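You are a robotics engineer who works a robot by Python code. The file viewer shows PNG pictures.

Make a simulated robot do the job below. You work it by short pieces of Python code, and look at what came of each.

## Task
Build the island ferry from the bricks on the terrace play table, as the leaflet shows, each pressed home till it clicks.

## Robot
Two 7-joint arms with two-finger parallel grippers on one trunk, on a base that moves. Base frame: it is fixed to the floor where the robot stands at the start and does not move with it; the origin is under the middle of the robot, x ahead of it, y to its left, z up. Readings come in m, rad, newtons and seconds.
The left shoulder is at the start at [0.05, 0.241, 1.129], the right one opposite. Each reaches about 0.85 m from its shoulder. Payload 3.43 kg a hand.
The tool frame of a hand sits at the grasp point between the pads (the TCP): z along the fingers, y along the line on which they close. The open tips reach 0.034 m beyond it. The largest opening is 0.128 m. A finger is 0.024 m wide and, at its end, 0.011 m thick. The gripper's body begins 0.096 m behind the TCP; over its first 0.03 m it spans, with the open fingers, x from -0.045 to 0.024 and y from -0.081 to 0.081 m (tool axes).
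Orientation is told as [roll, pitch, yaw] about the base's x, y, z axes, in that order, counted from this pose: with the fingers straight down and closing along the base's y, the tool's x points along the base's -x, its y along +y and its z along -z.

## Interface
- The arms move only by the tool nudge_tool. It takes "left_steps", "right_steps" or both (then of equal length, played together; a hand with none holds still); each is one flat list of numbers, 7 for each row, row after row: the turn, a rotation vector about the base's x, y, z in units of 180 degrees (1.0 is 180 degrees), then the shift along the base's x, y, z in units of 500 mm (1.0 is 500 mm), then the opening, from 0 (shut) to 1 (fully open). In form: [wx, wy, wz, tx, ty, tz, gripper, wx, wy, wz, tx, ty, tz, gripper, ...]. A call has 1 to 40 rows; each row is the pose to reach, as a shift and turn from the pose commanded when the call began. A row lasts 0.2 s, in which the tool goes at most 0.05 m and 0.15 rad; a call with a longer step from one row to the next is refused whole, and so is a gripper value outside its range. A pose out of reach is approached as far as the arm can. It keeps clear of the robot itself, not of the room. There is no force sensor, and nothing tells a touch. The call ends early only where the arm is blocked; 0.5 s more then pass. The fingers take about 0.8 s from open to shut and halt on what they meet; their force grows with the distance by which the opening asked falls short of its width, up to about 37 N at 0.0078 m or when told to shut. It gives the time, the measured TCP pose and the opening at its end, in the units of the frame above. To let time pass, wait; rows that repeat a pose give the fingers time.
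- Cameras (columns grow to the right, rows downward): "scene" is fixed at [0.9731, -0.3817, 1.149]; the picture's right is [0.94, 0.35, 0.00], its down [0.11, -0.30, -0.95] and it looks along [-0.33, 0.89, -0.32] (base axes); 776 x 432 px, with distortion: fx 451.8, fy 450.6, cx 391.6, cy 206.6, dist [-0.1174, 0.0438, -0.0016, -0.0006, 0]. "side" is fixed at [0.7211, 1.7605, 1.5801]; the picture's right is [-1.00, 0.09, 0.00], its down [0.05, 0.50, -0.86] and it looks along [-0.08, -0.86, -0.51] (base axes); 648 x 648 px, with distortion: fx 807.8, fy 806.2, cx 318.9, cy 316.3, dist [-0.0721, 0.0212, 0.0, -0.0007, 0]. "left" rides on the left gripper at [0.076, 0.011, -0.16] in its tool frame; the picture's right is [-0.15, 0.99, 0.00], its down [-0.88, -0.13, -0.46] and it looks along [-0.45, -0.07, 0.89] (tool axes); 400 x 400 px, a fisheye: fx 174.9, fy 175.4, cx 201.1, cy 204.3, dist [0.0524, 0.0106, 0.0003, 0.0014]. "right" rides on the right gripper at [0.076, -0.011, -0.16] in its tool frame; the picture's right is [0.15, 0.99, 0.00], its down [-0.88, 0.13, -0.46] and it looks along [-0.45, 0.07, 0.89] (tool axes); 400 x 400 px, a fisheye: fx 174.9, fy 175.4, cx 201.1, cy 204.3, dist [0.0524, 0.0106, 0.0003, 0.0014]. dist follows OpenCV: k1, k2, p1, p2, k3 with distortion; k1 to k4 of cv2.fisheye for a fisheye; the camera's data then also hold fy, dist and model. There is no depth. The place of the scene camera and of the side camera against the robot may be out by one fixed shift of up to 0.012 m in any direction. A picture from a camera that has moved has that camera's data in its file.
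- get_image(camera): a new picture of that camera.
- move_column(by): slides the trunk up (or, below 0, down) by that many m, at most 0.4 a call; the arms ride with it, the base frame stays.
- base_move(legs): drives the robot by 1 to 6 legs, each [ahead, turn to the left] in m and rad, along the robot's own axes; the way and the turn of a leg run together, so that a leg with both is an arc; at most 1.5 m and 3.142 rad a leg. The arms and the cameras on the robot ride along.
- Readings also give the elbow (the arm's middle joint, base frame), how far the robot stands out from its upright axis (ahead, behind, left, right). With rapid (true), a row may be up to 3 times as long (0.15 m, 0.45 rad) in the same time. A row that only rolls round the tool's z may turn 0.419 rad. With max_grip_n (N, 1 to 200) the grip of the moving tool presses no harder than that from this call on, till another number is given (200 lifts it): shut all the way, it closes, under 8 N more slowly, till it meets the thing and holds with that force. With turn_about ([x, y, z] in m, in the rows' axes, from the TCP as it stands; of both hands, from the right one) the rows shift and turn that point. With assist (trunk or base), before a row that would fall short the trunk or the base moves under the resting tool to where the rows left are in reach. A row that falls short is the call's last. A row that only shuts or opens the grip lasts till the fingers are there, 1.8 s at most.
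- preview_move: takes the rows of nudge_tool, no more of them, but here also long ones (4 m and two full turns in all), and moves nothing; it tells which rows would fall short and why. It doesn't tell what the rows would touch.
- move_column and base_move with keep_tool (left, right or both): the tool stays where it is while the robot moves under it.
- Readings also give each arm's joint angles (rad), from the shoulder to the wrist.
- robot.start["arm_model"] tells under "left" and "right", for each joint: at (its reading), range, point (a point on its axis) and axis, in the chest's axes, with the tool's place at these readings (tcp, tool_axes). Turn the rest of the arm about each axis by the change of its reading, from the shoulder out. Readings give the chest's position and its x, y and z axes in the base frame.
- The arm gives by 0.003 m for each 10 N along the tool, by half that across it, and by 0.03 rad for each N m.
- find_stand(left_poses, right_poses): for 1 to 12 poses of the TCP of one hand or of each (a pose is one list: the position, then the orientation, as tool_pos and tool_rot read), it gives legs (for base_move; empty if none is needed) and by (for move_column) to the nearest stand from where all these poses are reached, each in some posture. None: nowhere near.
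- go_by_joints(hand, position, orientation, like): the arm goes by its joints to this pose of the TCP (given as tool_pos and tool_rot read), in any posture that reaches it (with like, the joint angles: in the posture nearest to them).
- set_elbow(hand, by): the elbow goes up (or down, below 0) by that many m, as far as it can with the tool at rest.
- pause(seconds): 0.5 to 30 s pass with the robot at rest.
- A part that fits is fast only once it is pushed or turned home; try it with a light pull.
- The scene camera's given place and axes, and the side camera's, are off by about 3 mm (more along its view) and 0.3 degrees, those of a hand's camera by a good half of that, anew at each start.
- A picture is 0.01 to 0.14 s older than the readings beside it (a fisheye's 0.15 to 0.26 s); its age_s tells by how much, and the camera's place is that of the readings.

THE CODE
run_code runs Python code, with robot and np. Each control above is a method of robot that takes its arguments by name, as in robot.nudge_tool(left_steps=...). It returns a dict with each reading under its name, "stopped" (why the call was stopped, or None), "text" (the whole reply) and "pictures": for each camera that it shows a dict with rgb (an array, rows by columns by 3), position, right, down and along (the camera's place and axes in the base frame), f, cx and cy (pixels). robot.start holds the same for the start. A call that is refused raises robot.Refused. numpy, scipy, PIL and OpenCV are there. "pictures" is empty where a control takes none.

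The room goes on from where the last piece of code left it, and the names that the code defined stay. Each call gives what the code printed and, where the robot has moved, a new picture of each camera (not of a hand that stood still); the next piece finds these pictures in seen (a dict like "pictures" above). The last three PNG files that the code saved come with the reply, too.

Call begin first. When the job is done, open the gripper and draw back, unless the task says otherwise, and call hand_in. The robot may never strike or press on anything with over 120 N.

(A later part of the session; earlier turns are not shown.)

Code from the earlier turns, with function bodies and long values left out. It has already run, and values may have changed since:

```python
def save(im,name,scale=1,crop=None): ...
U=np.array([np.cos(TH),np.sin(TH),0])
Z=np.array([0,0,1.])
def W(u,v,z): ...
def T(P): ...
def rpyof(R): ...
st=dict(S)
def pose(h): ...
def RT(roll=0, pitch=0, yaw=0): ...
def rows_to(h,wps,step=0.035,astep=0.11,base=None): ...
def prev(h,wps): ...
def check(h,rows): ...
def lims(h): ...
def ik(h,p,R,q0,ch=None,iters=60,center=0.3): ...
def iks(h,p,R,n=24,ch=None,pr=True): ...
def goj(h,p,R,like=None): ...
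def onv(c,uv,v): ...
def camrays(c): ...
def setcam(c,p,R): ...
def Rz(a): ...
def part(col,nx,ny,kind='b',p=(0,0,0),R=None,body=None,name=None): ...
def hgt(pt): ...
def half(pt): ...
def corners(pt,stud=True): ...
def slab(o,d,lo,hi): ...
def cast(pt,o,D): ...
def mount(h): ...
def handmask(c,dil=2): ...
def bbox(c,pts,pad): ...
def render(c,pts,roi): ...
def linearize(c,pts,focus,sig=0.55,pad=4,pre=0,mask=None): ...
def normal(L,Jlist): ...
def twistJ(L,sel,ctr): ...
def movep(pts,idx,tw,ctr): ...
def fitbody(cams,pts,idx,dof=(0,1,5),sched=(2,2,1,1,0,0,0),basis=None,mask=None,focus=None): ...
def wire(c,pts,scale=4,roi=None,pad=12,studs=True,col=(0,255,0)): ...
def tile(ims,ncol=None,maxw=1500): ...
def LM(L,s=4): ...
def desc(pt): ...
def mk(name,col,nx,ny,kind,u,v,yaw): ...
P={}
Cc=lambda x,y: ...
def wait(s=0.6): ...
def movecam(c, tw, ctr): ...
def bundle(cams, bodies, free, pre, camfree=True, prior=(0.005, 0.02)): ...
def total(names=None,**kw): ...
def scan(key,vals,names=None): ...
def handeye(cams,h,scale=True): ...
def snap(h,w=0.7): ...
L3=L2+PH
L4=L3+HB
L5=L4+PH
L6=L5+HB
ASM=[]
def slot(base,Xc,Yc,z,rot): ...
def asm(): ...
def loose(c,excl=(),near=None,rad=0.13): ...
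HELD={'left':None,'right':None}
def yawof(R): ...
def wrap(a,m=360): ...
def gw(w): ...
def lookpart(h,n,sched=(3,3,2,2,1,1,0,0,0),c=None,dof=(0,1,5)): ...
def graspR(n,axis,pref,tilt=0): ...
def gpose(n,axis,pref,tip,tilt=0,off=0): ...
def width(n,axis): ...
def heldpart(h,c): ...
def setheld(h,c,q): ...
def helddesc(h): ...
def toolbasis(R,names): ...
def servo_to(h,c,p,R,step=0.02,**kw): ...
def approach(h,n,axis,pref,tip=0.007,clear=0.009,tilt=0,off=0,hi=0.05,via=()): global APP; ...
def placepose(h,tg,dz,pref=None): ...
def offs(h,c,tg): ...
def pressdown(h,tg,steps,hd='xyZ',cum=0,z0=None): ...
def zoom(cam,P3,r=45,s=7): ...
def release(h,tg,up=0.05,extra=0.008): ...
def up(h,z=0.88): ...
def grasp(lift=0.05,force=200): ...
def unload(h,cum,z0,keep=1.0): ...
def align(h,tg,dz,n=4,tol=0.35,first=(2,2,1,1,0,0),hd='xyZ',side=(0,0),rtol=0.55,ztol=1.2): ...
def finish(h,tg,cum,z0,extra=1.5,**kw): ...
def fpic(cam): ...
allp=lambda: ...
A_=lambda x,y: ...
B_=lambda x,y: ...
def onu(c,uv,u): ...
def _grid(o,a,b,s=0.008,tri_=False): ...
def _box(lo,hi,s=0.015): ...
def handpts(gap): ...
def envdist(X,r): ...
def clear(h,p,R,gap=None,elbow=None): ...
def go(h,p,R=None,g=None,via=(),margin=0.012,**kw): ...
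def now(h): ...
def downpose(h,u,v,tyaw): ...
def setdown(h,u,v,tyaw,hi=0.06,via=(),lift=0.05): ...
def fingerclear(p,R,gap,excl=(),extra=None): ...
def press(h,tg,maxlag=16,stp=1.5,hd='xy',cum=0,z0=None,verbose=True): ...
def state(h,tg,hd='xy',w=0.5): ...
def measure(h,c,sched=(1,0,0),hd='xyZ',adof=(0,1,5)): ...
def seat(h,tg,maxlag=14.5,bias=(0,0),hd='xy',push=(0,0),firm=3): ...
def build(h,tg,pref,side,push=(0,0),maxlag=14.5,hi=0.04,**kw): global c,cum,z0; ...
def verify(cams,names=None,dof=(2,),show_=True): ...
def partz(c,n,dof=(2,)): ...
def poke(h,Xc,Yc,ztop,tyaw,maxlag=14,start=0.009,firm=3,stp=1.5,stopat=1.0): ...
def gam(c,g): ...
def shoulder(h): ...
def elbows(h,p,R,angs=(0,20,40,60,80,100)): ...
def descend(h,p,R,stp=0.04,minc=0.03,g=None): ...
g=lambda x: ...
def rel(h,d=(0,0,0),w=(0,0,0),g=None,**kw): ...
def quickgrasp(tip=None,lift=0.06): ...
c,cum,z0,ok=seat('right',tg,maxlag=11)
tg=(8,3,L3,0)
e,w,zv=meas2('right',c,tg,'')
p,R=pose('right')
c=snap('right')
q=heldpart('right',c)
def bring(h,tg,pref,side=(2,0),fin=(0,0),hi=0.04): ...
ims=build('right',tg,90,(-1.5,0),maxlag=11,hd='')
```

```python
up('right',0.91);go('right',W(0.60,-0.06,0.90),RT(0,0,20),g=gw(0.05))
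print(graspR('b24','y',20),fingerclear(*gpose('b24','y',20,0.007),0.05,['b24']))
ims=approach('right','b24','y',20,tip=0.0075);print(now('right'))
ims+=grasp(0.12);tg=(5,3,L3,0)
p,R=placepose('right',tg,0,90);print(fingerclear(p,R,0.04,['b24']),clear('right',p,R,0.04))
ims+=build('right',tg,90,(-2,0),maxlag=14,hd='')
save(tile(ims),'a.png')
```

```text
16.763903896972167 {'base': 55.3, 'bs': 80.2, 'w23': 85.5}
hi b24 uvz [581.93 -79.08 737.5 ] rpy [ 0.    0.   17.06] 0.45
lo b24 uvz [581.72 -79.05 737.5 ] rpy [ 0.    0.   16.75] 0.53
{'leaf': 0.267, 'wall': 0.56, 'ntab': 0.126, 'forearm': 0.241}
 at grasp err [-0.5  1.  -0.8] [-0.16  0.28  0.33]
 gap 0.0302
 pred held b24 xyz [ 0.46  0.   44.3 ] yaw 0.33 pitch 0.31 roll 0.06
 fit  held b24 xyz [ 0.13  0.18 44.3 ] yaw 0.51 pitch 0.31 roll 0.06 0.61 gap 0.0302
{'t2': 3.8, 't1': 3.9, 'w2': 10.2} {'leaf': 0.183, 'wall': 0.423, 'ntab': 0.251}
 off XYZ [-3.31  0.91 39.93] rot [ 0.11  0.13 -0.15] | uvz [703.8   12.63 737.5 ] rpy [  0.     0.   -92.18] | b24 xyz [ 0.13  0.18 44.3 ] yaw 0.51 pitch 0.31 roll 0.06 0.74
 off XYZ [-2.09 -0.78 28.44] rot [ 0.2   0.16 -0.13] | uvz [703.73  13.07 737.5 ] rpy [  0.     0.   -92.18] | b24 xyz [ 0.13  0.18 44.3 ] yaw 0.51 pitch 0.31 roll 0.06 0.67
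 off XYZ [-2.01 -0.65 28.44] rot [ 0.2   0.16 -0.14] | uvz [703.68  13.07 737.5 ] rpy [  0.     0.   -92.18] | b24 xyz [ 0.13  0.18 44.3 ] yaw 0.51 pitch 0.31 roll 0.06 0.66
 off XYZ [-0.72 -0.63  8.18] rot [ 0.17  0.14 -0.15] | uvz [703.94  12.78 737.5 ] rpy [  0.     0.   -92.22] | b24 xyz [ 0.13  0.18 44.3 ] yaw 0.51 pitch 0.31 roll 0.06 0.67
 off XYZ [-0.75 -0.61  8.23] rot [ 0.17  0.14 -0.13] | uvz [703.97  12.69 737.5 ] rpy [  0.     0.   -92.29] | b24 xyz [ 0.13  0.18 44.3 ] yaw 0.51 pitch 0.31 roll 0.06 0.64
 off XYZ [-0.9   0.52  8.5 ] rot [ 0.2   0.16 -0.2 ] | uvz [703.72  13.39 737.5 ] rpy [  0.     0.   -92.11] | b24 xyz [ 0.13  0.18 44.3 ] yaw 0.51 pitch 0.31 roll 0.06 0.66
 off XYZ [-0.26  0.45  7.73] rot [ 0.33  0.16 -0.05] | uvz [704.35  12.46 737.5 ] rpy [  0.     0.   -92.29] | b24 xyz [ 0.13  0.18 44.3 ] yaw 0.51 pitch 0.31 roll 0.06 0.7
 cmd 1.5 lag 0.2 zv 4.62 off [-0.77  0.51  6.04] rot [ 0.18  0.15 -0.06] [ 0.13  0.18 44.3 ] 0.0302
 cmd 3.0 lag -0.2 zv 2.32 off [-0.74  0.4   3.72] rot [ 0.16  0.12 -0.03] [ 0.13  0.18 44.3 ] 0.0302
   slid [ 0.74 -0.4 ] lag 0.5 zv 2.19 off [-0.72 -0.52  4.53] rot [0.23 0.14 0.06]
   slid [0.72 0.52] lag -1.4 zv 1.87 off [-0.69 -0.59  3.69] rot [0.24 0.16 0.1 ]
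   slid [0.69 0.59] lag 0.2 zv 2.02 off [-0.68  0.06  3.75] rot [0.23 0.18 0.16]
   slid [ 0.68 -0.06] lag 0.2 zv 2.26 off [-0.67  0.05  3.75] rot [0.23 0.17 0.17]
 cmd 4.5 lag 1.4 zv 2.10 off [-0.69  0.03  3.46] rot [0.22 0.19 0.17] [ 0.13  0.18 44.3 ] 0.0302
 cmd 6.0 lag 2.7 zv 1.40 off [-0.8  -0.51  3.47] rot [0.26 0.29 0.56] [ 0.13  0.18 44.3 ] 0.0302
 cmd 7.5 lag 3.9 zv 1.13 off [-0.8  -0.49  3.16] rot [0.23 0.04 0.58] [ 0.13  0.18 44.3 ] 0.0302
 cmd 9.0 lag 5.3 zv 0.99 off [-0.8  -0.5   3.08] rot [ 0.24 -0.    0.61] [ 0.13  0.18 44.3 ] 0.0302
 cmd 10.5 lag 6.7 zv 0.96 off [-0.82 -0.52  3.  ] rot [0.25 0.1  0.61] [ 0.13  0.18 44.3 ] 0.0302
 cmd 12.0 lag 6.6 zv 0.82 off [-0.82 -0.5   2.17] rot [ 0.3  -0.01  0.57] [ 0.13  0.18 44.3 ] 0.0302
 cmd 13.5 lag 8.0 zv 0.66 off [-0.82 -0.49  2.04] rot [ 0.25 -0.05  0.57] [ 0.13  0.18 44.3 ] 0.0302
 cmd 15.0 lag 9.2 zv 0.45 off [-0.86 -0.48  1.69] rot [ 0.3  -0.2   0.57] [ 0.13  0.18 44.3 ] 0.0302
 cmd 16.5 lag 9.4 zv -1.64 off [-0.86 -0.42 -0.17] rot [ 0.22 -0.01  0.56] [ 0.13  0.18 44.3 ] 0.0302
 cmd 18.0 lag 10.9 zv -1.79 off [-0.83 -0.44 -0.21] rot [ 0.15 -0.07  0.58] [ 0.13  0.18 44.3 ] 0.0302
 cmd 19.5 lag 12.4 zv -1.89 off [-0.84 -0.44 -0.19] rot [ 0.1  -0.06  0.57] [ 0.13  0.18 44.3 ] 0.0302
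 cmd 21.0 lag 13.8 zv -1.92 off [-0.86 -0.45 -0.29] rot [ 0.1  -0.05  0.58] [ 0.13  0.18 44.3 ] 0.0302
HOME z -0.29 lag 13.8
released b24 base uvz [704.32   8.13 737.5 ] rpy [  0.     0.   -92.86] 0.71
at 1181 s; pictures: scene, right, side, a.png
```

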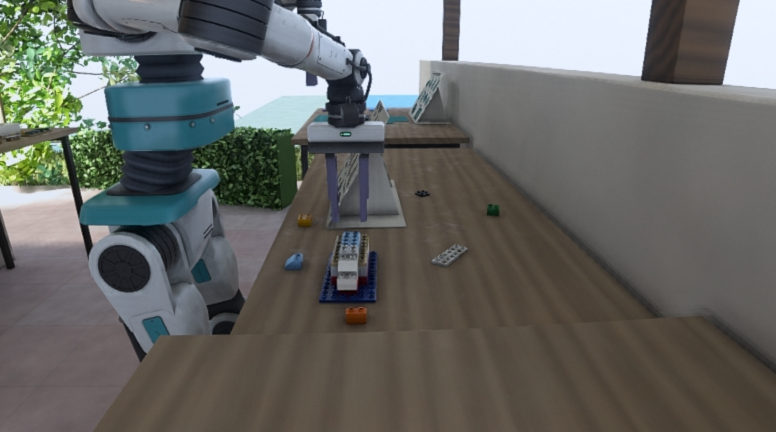

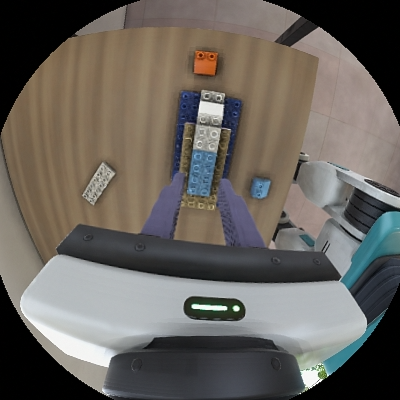

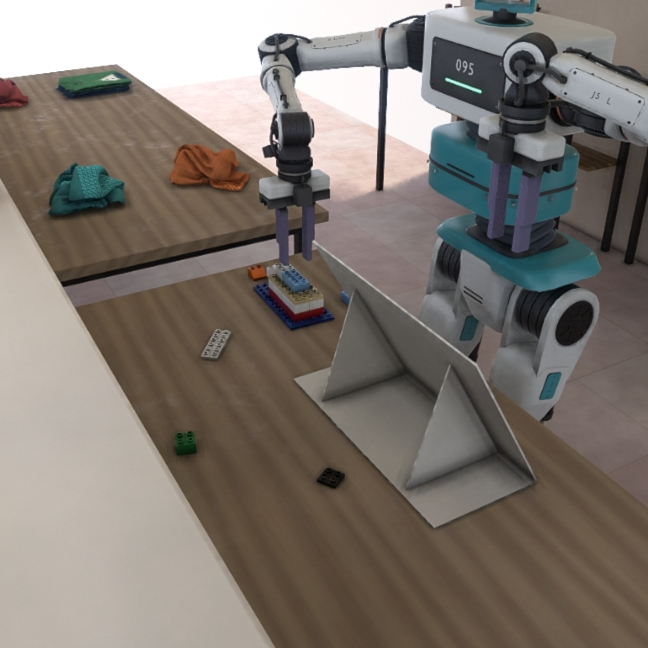

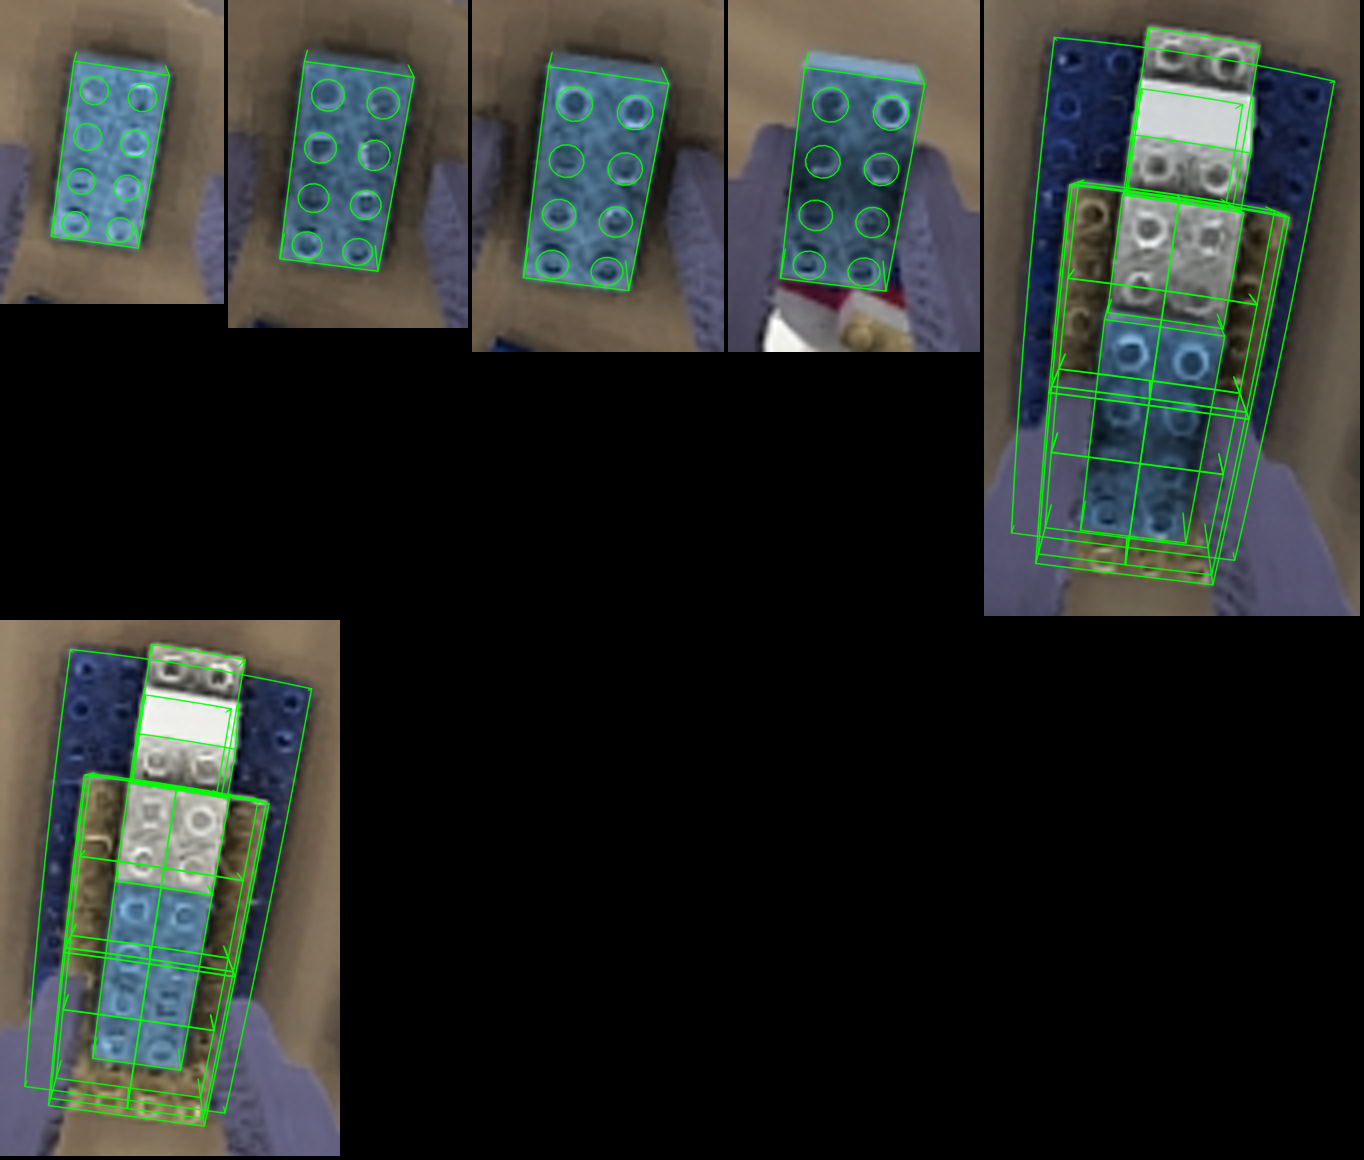

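```python
import inspect
print(ASM)
for n in ['os','w26','y22','bs','k22','base']: print(n,P[n])
now('right'); now('left')
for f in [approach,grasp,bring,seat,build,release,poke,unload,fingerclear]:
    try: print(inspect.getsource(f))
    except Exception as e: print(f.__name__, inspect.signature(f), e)
```

```text
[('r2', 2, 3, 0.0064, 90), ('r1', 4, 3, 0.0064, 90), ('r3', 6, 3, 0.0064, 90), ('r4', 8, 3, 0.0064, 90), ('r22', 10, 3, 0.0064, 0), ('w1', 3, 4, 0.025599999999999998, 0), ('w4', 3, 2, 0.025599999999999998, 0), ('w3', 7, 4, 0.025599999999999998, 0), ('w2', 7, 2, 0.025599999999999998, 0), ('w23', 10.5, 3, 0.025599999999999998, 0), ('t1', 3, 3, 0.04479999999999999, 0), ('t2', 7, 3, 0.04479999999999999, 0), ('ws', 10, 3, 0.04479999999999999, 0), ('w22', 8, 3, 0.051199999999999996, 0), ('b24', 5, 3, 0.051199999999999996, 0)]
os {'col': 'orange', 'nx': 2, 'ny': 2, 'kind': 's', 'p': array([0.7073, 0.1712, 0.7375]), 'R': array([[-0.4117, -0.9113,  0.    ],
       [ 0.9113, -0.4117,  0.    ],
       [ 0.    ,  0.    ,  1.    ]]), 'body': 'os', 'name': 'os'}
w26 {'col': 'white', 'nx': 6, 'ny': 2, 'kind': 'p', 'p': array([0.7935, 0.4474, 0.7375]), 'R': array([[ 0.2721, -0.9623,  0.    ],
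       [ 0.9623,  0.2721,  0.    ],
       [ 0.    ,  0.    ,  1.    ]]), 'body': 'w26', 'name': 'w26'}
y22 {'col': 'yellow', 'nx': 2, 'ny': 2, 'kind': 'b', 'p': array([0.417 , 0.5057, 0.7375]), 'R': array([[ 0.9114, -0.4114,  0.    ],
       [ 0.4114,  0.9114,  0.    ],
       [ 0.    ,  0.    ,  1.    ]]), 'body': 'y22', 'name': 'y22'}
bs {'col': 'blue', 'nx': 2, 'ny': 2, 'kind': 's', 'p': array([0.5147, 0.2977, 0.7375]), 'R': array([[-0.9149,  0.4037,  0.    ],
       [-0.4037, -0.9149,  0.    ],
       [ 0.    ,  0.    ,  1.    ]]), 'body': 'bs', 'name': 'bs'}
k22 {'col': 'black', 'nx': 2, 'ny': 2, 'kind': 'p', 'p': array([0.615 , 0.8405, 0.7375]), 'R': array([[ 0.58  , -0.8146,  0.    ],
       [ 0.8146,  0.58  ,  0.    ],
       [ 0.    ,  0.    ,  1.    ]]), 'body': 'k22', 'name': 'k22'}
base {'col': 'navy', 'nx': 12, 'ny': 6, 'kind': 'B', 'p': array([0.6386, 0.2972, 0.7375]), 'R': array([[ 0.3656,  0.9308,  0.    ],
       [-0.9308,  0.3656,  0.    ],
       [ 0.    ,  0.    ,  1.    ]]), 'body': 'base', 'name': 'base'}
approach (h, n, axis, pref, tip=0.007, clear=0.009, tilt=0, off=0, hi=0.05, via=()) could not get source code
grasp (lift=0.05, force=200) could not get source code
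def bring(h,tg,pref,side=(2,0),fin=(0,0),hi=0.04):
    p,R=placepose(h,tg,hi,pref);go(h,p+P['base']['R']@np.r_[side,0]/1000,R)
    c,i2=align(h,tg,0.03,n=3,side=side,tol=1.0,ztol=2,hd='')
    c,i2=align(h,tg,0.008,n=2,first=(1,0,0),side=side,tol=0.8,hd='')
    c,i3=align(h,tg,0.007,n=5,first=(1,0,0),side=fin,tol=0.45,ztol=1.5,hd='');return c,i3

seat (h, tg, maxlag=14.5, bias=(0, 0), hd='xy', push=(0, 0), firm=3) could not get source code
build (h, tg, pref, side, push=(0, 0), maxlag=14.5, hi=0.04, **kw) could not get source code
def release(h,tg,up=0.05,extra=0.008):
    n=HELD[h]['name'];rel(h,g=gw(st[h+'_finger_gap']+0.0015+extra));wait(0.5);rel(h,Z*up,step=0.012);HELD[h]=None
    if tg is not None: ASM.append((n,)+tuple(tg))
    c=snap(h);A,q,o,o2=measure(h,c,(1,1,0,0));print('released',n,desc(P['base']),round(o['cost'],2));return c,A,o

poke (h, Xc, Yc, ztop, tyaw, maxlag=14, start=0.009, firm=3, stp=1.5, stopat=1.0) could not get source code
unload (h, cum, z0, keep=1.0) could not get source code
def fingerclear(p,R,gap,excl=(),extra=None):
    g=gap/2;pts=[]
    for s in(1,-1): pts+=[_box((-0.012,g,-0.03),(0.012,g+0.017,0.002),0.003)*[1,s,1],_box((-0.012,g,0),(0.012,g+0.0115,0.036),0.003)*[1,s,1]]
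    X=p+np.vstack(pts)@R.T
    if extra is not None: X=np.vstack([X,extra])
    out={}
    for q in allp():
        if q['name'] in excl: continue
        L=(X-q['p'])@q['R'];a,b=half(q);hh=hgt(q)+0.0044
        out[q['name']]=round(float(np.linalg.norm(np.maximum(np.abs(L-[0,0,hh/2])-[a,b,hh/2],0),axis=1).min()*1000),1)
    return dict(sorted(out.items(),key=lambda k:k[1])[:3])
at 1181 s; pictures: none, as the robot has not moved
```

```python
print(T(np.array(st['right_tool_pos'])) if 'right_tool_pos' in st else st.keys())
print(L3,L4,L5,L6)
p,R=gpose('os','y',90,0.007)[:2]
print(T(p),fingerclear(p,R,0.032+0.018,['os']))
c=snap('right');save(c['rgb'] if isinstance(c,dict) else c,'a.png')
```

```text
[0.7053 0.0262 0.881 ]
0.051199999999999996 0.07039999999999999 0.0768 0.09599999999999999
[ 0.7151 -0.135   0.7805] {'base': 32.9, 'w23': 35.7, 'r22': 51.7}
at 1182 s; pictures: scene, side, a.png
```

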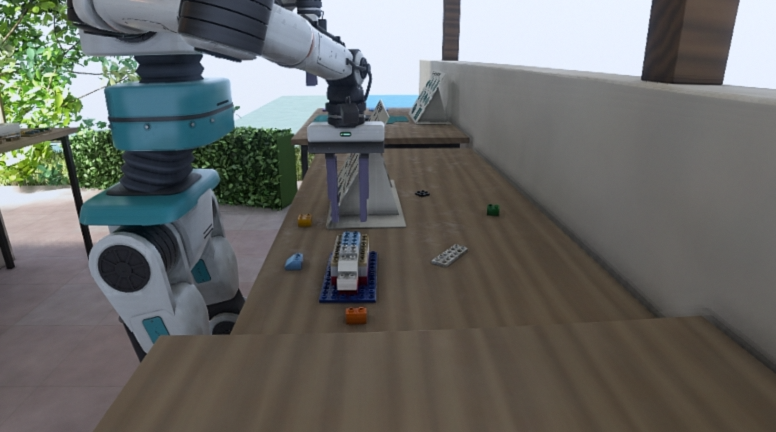

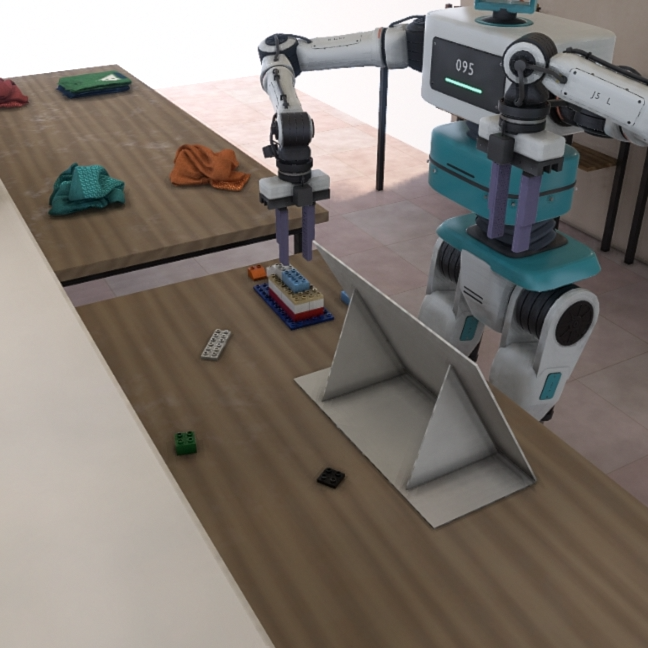

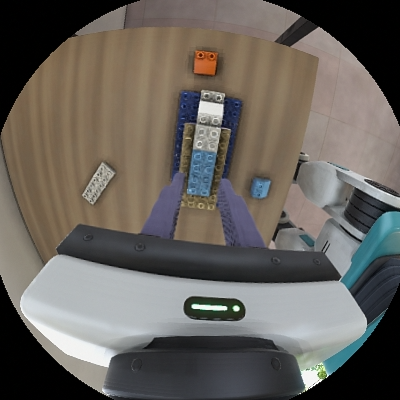

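```python
go('right',W(0.715,-0.135,0.885),RT(0,0,90),g=gw(0.05))
r=approach('right','os','y',90,tip=0.007,off=0.001)
print(desc(P['os']))
```

```text
hi os uvz [ 715.1 -135.6  737.5] rpy [ 0.    0.   89.15] 0.19
lo os uvz [ 714.72 -134.24  737.5 ] rpy [ 0.    0.   89.62] 0.22
os uvz [ 714.72 -134.24  737.5 ] rpy [ 0.    0.   89.62]
at 1186 s; pictures: scene, right, side
```

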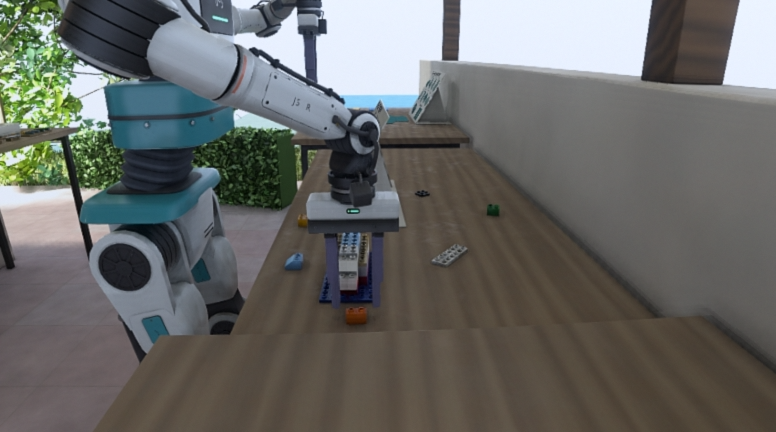

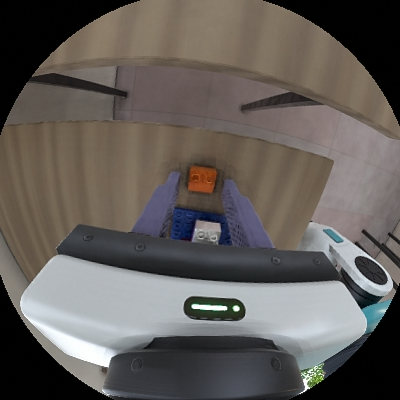

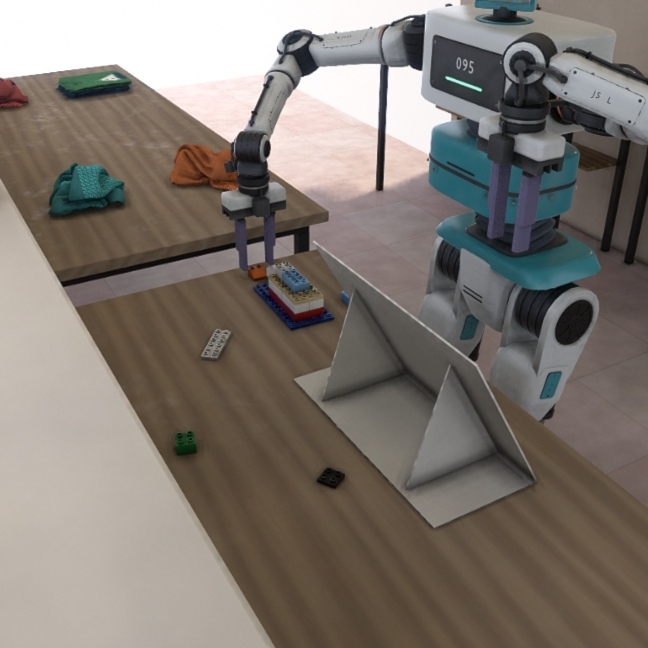

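```python
r=grasp(0.125)
print(HELD['right'], st['right_finger_gap'])
```

```text
at grasp err [-0.3 -0.1  0.5] [-0.34 -0.16  0.48]
 gap 0.0305
 pred held os xyz [-0.58 -0.   42.46] yaw 0.48 pitch 0.38 roll -0.01
 fit  held os xyz [ 0.38 -0.27 42.46] yaw 1.10 pitch 0.38 roll -0.01 0.21 gap 0.0305
{'name': 'os', 'p': array([ 0.0004, -0.0003,  0.0425]), 'R': array([[-0.9998,  0.0193, -0.0066],
       [ 0.0193,  0.9998,  0.0002],
       [ 0.0066,  0.0001, -1.    ]])} 0.0305
at 1192 s; pictures: scene, right, side
```

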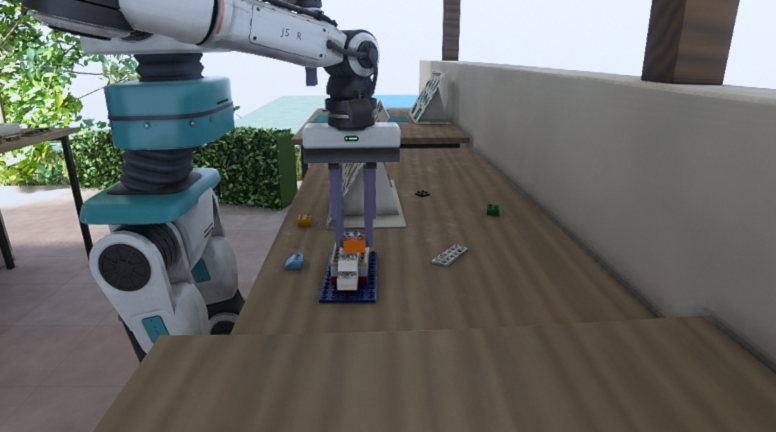

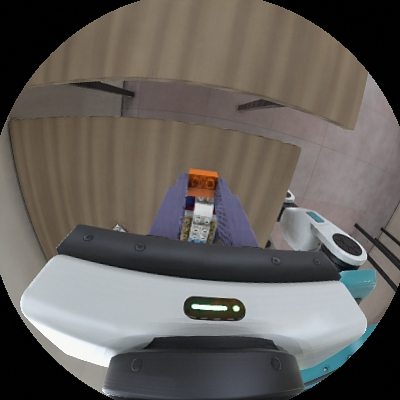

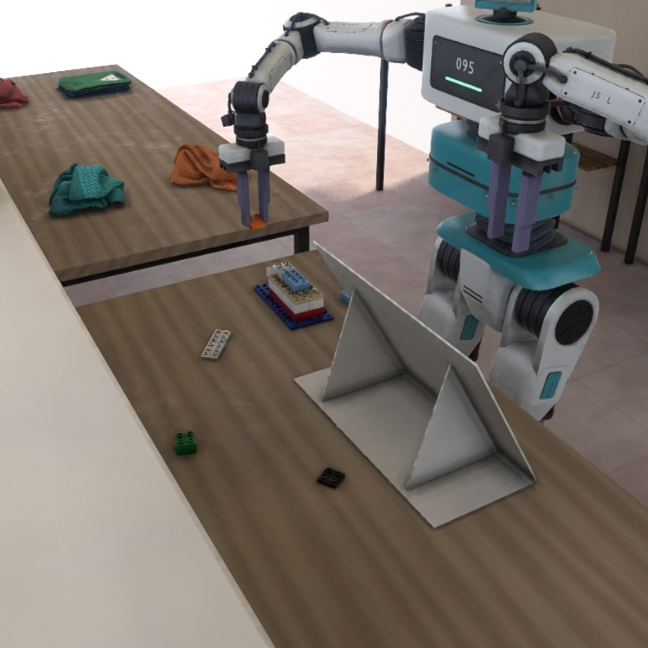

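```python
H=HELD['right'];print(H)
from scipy.spatial.transform import Rotation as Ro_
H['R']=np.array([[-1,0,-0.0066],[0,1,0],[0.0066,0,-1.]]);U_,_,V_=np.linalg.svd(H['R']);H['R']=U_@V_
H['p']=np.array([0.0,-0.00022,0.04246])
tg=(2,3,L3,180)
p,R=placepose('right',tg,0.0,90);print(T(p),fingerclear(p,R,0.032,['os']))
p,R=placepose('right',tg,0.07,90);print(T(p))
go('right',p,R)
c,i3=bring('right',tg,90,side=(-2,0))
```

```text
{'name': 'os', 'p': array([ 0.0004, -0.0003,  0.0425]), 'R': array([[-0.9998,  0.0193, -0.0066],
       [ 0.0193,  0.9998,  0.0002],
       [ 0.0066,  0.0001, -1.    ]])}
[0.7073 0.0718 0.8312] {'t1': 2.0, 'b24': 3.9, 'w1': 8.4}
[0.7073 0.0718 0.9012]
  go err mm [ 1.8 -0.2  4.2] deg 0.23 , -0.0001, 1.0]]
 off XYZ [-1.61 -0.79 38.91] rot [-0.4  -0.04  0.03] | uvz [705.1    8.66 737.5 ] rpy [  0.     0.   -92.84] | os xyz [ 0.   -0.22 42.46] yaw 0.00 pitch 0.38 roll -0.00 0.62
 off XYZ [-1.55  0.46 30.67] rot [-0.42 -0.03  0.  ] | uvz [703.87   7.67 737.5 ] rpy [  0.     0.   -92.82] | os xyz [ 0.   -0.22 42.46] yaw 0.00 pitch 0.38 roll -0.00 0.59
 off XYZ [-1.54  0.5  30.7 ] rot [-0.42 -0.05 -0.01] | uvz [703.94   7.52 737.5 ] rpy [  0.     0.   -92.76] | os xyz [ 0.   -0.22 42.46] yaw 0.00 pitch 0.38 roll -0.00 0.6
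 off XYZ [-1.42 -0.52  5.85] rot [-0.37 -0.05  0.03] | uvz [705.04   8.41 737.5 ] rpy [  0.     0.   -92.85] | os xyz [ 0.   -0.22 42.46] yaw 0.00 pitch 0.38 roll -0.00 0.67
 off XYZ [-1.27 -0.43  5.95] rot [-0.36 -0.05  0.03] | uvz [705.04   8.48 737.5 ] rpy [  0.     0.   -92.86] | os xyz [ 0.   -0.22 42.46] yaw 0.00 pitch 0.38 roll -0.00 0.59
 off XYZ [-1.21 -0.43  7.09] rot [-0.37 -0.07  0.03] | uvz [703.96   8.26 737.5 ] rpy [  0.     0.   -92.88] | os xyz [ 0.   -0.22 42.46] yaw 0.00 pitch 0.38 roll -0.00 0.6
 off XYZ [-0.89  0.38  6.94] rot [-0.44 -0.01 -0.  ] | uvz [703.86   7.9  737.5 ] rpy [  0.     0.   -92.88] | os xyz [ 0.   -0.22 42.46] yaw 0.00 pitch 0.38 roll -0.00 0.63
 off XYZ [-0.83  0.41  6.85] rot [-0.43  0.02 -0.07] | uvz [703.81   7.08 737.5 ] rpy [  0.    0.  -92.8] | os xyz [ 0.   -0.22 42.46] yaw 0.00 pitch 0.38 roll -0.00 0.64
 off XYZ [-0.95 -0.67  7.47] rot [-0.4  -0.03 -0.03] | uvz [704.35   7.17 737.5 ] rpy [  0.     0.   -92.84] | os xyz [ 0.   -0.22 42.46] yaw 0.00 pitch 0.38 roll -0.00 0.6
at 1205 s; pictures: scene, right, side
```

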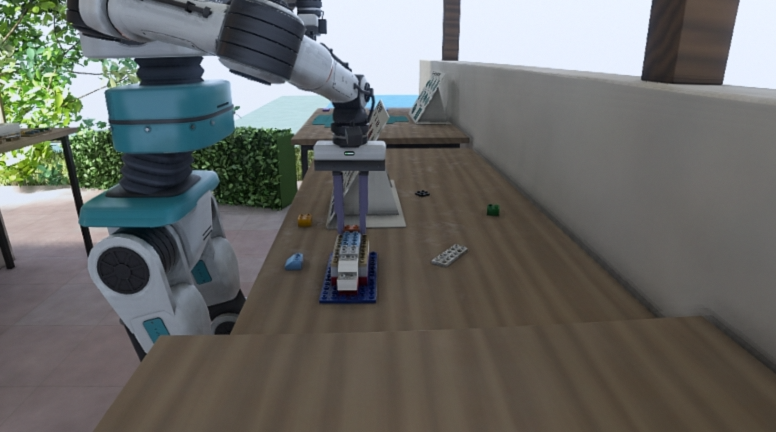

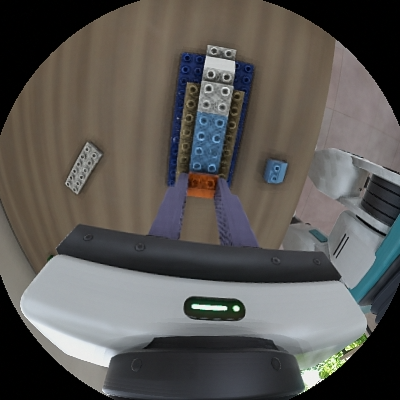

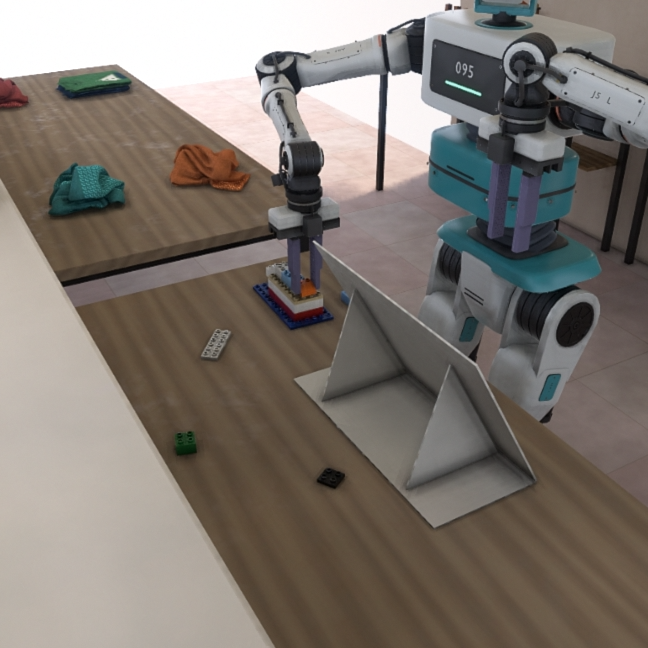

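```python
c=snap('right')
o=measure('right',c,(1,0,0),hd='')
p,R=placepose('right',tg,0.0,90)
im=zoom(c,p+np.array([0,0,-0.02]),r=40,s=9)
save(im,'a.png')
c,i3=align('right',tg,0.007,n=3,first=(1,0,0),side=(-0.7,0),tol=0.4,ztol=1.5,hd='')
```

```text
Traceback (most recent call last):
  File "code89", line 4, in <module>
    im=zoom(c,p+np.array([0,0,-0.02]),r=40,s=9)
  File "code31", line 4, in zoom
    c=pic(cam);u,v=proj(c,P3)[0].astype(int);return cv2.resize(np.ascontiguousarray(c['rgb'][max(v-r,0):v+r,max(u-r,0):u+r]),None,fx=s,fy=s,interpolation=cv2.INTER_CUBIC)
  File "code5", line 31, in pic
    r=robot.get_image(camera=cam); upd(r); return r['pictures'][cam]
Refused: Expecting value: line 1 column 200001 (char 200000)
at 1205 s; pictures: scene, side
```

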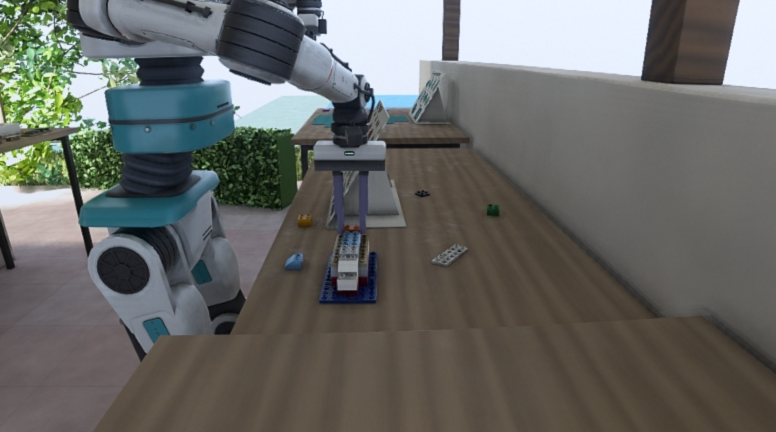

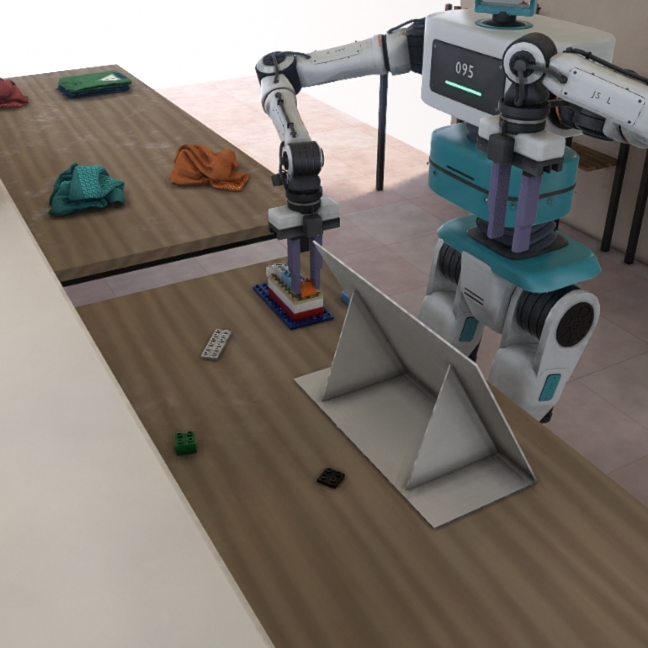

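```python
c,i3=align('right',tg,0.007,n=3,first=(1,0,0),side=(-0.8,0),tol=0.4,ztol=1.5,hd='')
im=zoom('right',p+np.array([0,0,-0.02]),r=40,s=9)
save(im,'a.png')
```

```text
off XYZ [-0.96 -0.62  7.46] rot [-0.39 -0.03 -0.02] | uvz [704.32   7.21 737.5 ] rpy [  0.     0.   -92.84] | os xyz [ 0.   -0.22 42.46] yaw 0.00 pitch 0.38 roll -0.00 0.58
 off XYZ [-1.   -0.61  7.52] rot [-0.39 -0.03 -0.02] | uvz [704.32   7.17 737.5 ] rpy [  0.     0.   -92.84] | os xyz [ 0.   -0.22 42.46] yaw 0.00 pitch 0.38 roll -0.00 0.61
 off XYZ [-0.89  0.08  7.24] rot [-0.39  0.01 -0.04] | uvz [704.71   6.53 737.5 ] rpy [  0.     0.   -92.79] | os xyz [ 0.   -0.22 42.46] yaw 0.00 pitch 0.38 roll -0.00 0.65
at 1208 s; pictures: scene, side, a.png
```

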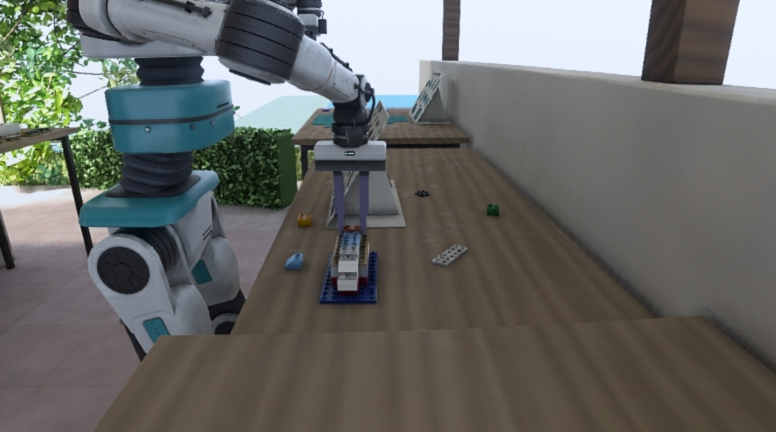

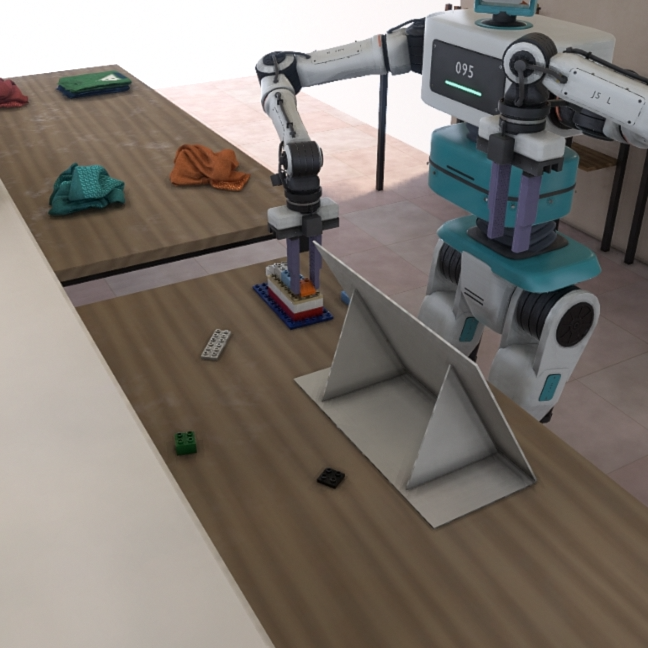

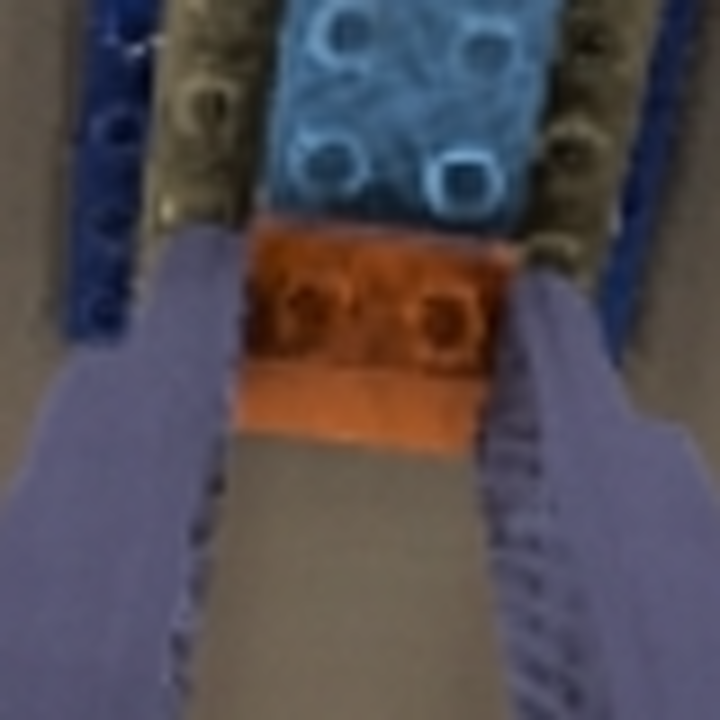

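```python
c,cum,z0,ok=seat('right',tg,maxlag=11,hd='')
print(ok,cum,z0)
```

```text
cmd 1.5 lag 0.7 zv 5.77 off [-0.88  0.18  6.13] rot [-0.39 -0.   -0.05] [ 0.   -0.22 42.46] 0.0305
 cmd 3.0 lag -0.2 zv 3.79 off [-0.89  0.07  3.84] rot [-0.44  0.   -0.05] [ 0.   -0.22 42.46] 0.0305
   slid [ 0.89 -0.07] lag 0.5 zv 3.80 off [-1.    0.17  5.27] rot [-0.47  0.03 -0.08]
   slid [ 1.   -0.17] lag 0.4 zv 3.83 off [-0.95  0.13  4.87] rot [-0.44  0.05 -0.16]
   slid [ 0.95 -0.13] lag 0.9 zv 3.69 off [-0.82  0.12  4.22] rot [-0.45  0.05 -0.22]
   slid [ 0.82 -0.12] lag 0.2 zv 3.88 off [-0.87  0.19  4.64] rot [-0.47  0.07 -0.31]
 cmd 4.5 lag 0.6 zv 3.14 off [-1.12 -0.01  3.64] rot [-0.35  0.02 -0.47] [ 0.   -0.22 42.46] 0.0305
 cmd 6.0 lag 1.7 zv 2.53 off [-1.16  0.01  3.25] rot [-0.42 -0.06 -0.5 ] [ 0.   -0.22 42.46] 0.0305
 cmd 7.5 lag 2.6 zv 2.39 off [-1.13  0.01  2.84] rot [-0.42 -0.07 -0.49] [ 0.   -0.22 42.46] 0.0305
 cmd 9.0 lag 3.9 zv 2.10 off [-1.1  -0.04  2.11] rot [-0.41 -0.1  -0.47] [ 0.   -0.22 42.46] 0.0305
 cmd 10.5 lag 3.7 zv -0.52 off [-1.18 -0.01  0.24] rot [-0.41 -0.28 -0.47] [ 0.   -0.22 42.46] 0.0305
 cmd 12.0 lag 5.0 zv -0.60 off [-1.19  0.04  0.1 ] rot [-0.29 -0.25 -0.48] [ 0.   -0.22 42.46] 0.0305
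 cmd 13.5 lag 6.5 zv -0.63 off [-1.19  0.03  0.06] rot [-0.29 -0.24 -0.47] [ 0.   -0.22 42.46] 0.0305
 cmd 15.0 lag 8.0 zv -0.71 off [-1.21  0.06  0.06] rot [-0.28 -0.24 -0.47] [ 0.   -0.22 42.46] 0.0305
HOME z 0.06 lag 8.0
True 15.0 0.8385
at 1222 s; pictures: scene, right, side
```

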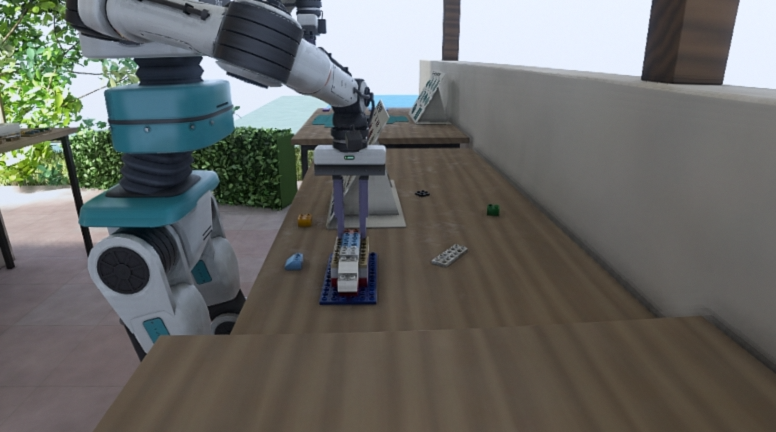

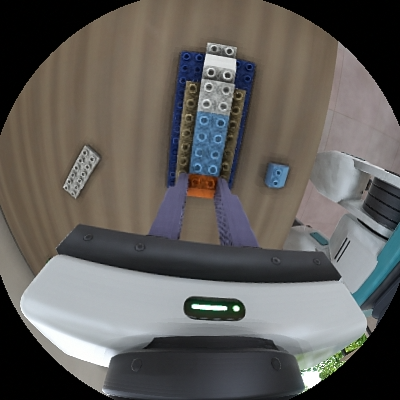

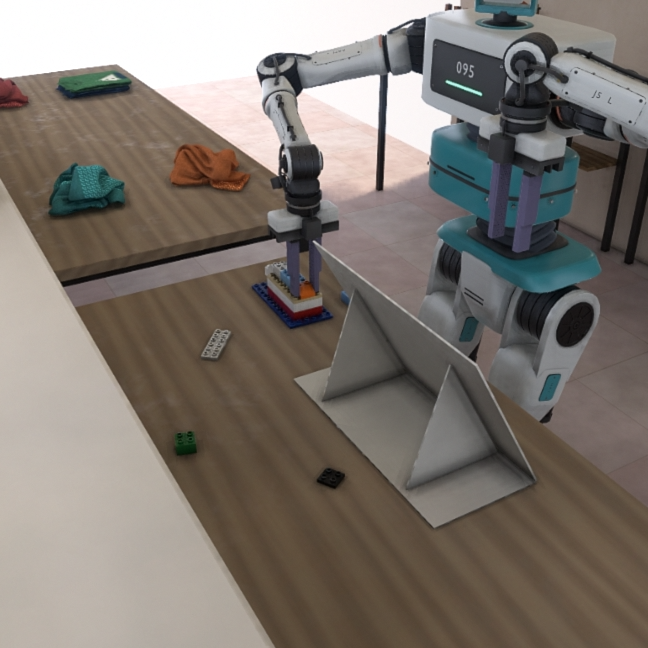

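```python
unload('right',cum,z0)
c,A,o=release('right',tg,up=0.06)
print(desc(P['base']))
p,R=gpose('w26','y',-40,0.0013)[:2];print(T(p))
for pref in (50,-130):
    p,R=gpose('w26','y',pref,0.0013)[:2]
    print(pref,T(p),np.round(R,2))
```

```text
released os base uvz [703.19   2.58 737.5 ] rpy [  0.     0.   -92.31] 0.54
base uvz [703.19   2.58 737.5 ] rpy [  0.     0.   -92.31]
[0.9074 0.0812 0.7748]
50 [0.9074 0.0812 0.7748] [[-0.27 -0.96  0.  ]
 [-0.96  0.27  0.  ]
 [ 0.    0.   -1.  ]]
-130 [0.9074 0.0812 0.7748] [[ 0.27  0.96  0.  ]
 [ 0.96 -0.27  0.  ]
 [ 0.    0.   -1.  ]]
at 1226 s; pictures: scene, right, side
```

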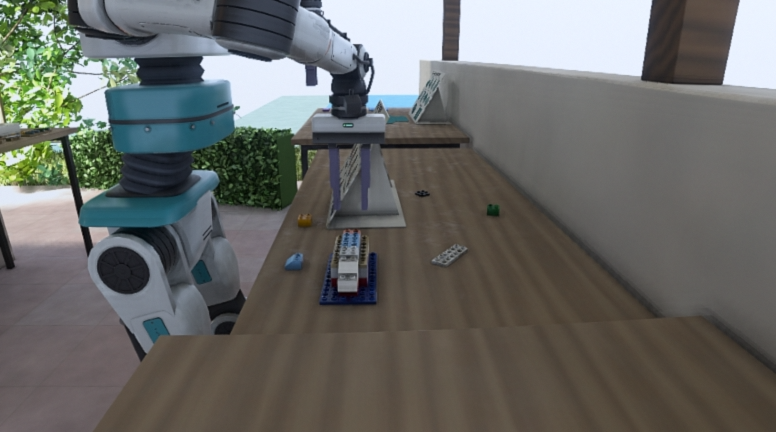

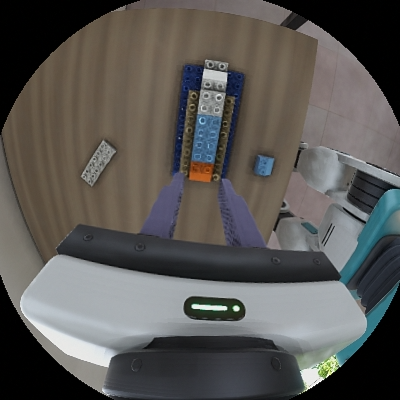

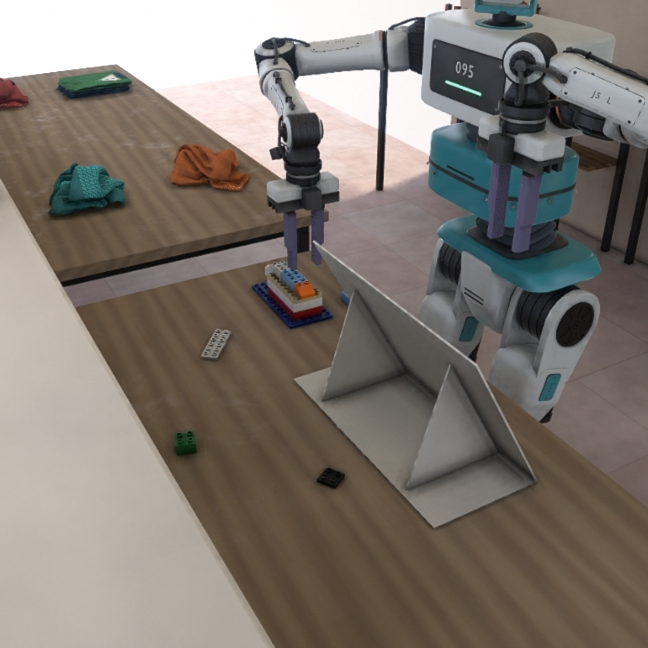

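```python
p,R=gpose('w26','y',50,0.0013)[:2]
from scipy.spatial.transform import Rotation as Ro_
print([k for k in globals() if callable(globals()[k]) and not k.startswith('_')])
print(st.keys())
```

```text
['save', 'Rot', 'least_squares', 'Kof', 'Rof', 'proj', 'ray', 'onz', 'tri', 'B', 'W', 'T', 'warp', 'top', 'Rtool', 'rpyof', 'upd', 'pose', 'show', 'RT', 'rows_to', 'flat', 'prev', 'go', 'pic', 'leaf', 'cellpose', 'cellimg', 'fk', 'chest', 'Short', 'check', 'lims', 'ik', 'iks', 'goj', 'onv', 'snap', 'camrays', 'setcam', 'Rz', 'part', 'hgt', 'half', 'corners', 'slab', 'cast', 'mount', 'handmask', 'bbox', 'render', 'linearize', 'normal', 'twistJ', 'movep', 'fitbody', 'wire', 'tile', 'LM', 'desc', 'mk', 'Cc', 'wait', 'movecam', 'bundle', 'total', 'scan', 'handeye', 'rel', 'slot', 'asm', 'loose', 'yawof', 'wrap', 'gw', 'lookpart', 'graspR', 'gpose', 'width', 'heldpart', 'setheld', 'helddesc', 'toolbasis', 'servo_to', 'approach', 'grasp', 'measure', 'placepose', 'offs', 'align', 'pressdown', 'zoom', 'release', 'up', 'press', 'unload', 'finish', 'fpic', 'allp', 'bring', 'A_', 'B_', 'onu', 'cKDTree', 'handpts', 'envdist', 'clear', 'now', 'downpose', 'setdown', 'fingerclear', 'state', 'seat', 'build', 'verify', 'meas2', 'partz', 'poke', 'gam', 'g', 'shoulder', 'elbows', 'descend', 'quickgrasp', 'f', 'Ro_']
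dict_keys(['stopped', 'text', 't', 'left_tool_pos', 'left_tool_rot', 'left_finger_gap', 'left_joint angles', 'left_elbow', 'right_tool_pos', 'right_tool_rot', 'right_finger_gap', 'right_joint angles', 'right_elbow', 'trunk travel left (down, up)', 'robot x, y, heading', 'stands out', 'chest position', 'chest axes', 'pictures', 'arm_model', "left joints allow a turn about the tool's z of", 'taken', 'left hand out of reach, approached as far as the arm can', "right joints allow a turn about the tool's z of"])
at 1226 s; pictures: none, as the robot has not moved
```

```python
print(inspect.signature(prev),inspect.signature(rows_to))
print(st['trunk travel left (down, up)'])
try:
    r=prev('right',p+Z*0.1,R); print(r if isinstance(r,str) else r['text'] if isinstance(r,dict) else r)
    r=prev('right',p,R); print(r if isinstance(r,str) else r['text'] if isinstance(r,dict) else r)
except Exception as e: print('E',e)
print(robot.find_stand(right_poses=[list(p)+list(rpyof(R)),list(p+Z*0.1)+list(rpyof(R))])['text'])
```

```text
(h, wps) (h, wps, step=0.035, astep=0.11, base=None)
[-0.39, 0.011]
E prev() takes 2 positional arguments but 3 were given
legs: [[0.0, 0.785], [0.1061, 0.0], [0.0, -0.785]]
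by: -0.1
at 1226 s; pictures: scene, side
```

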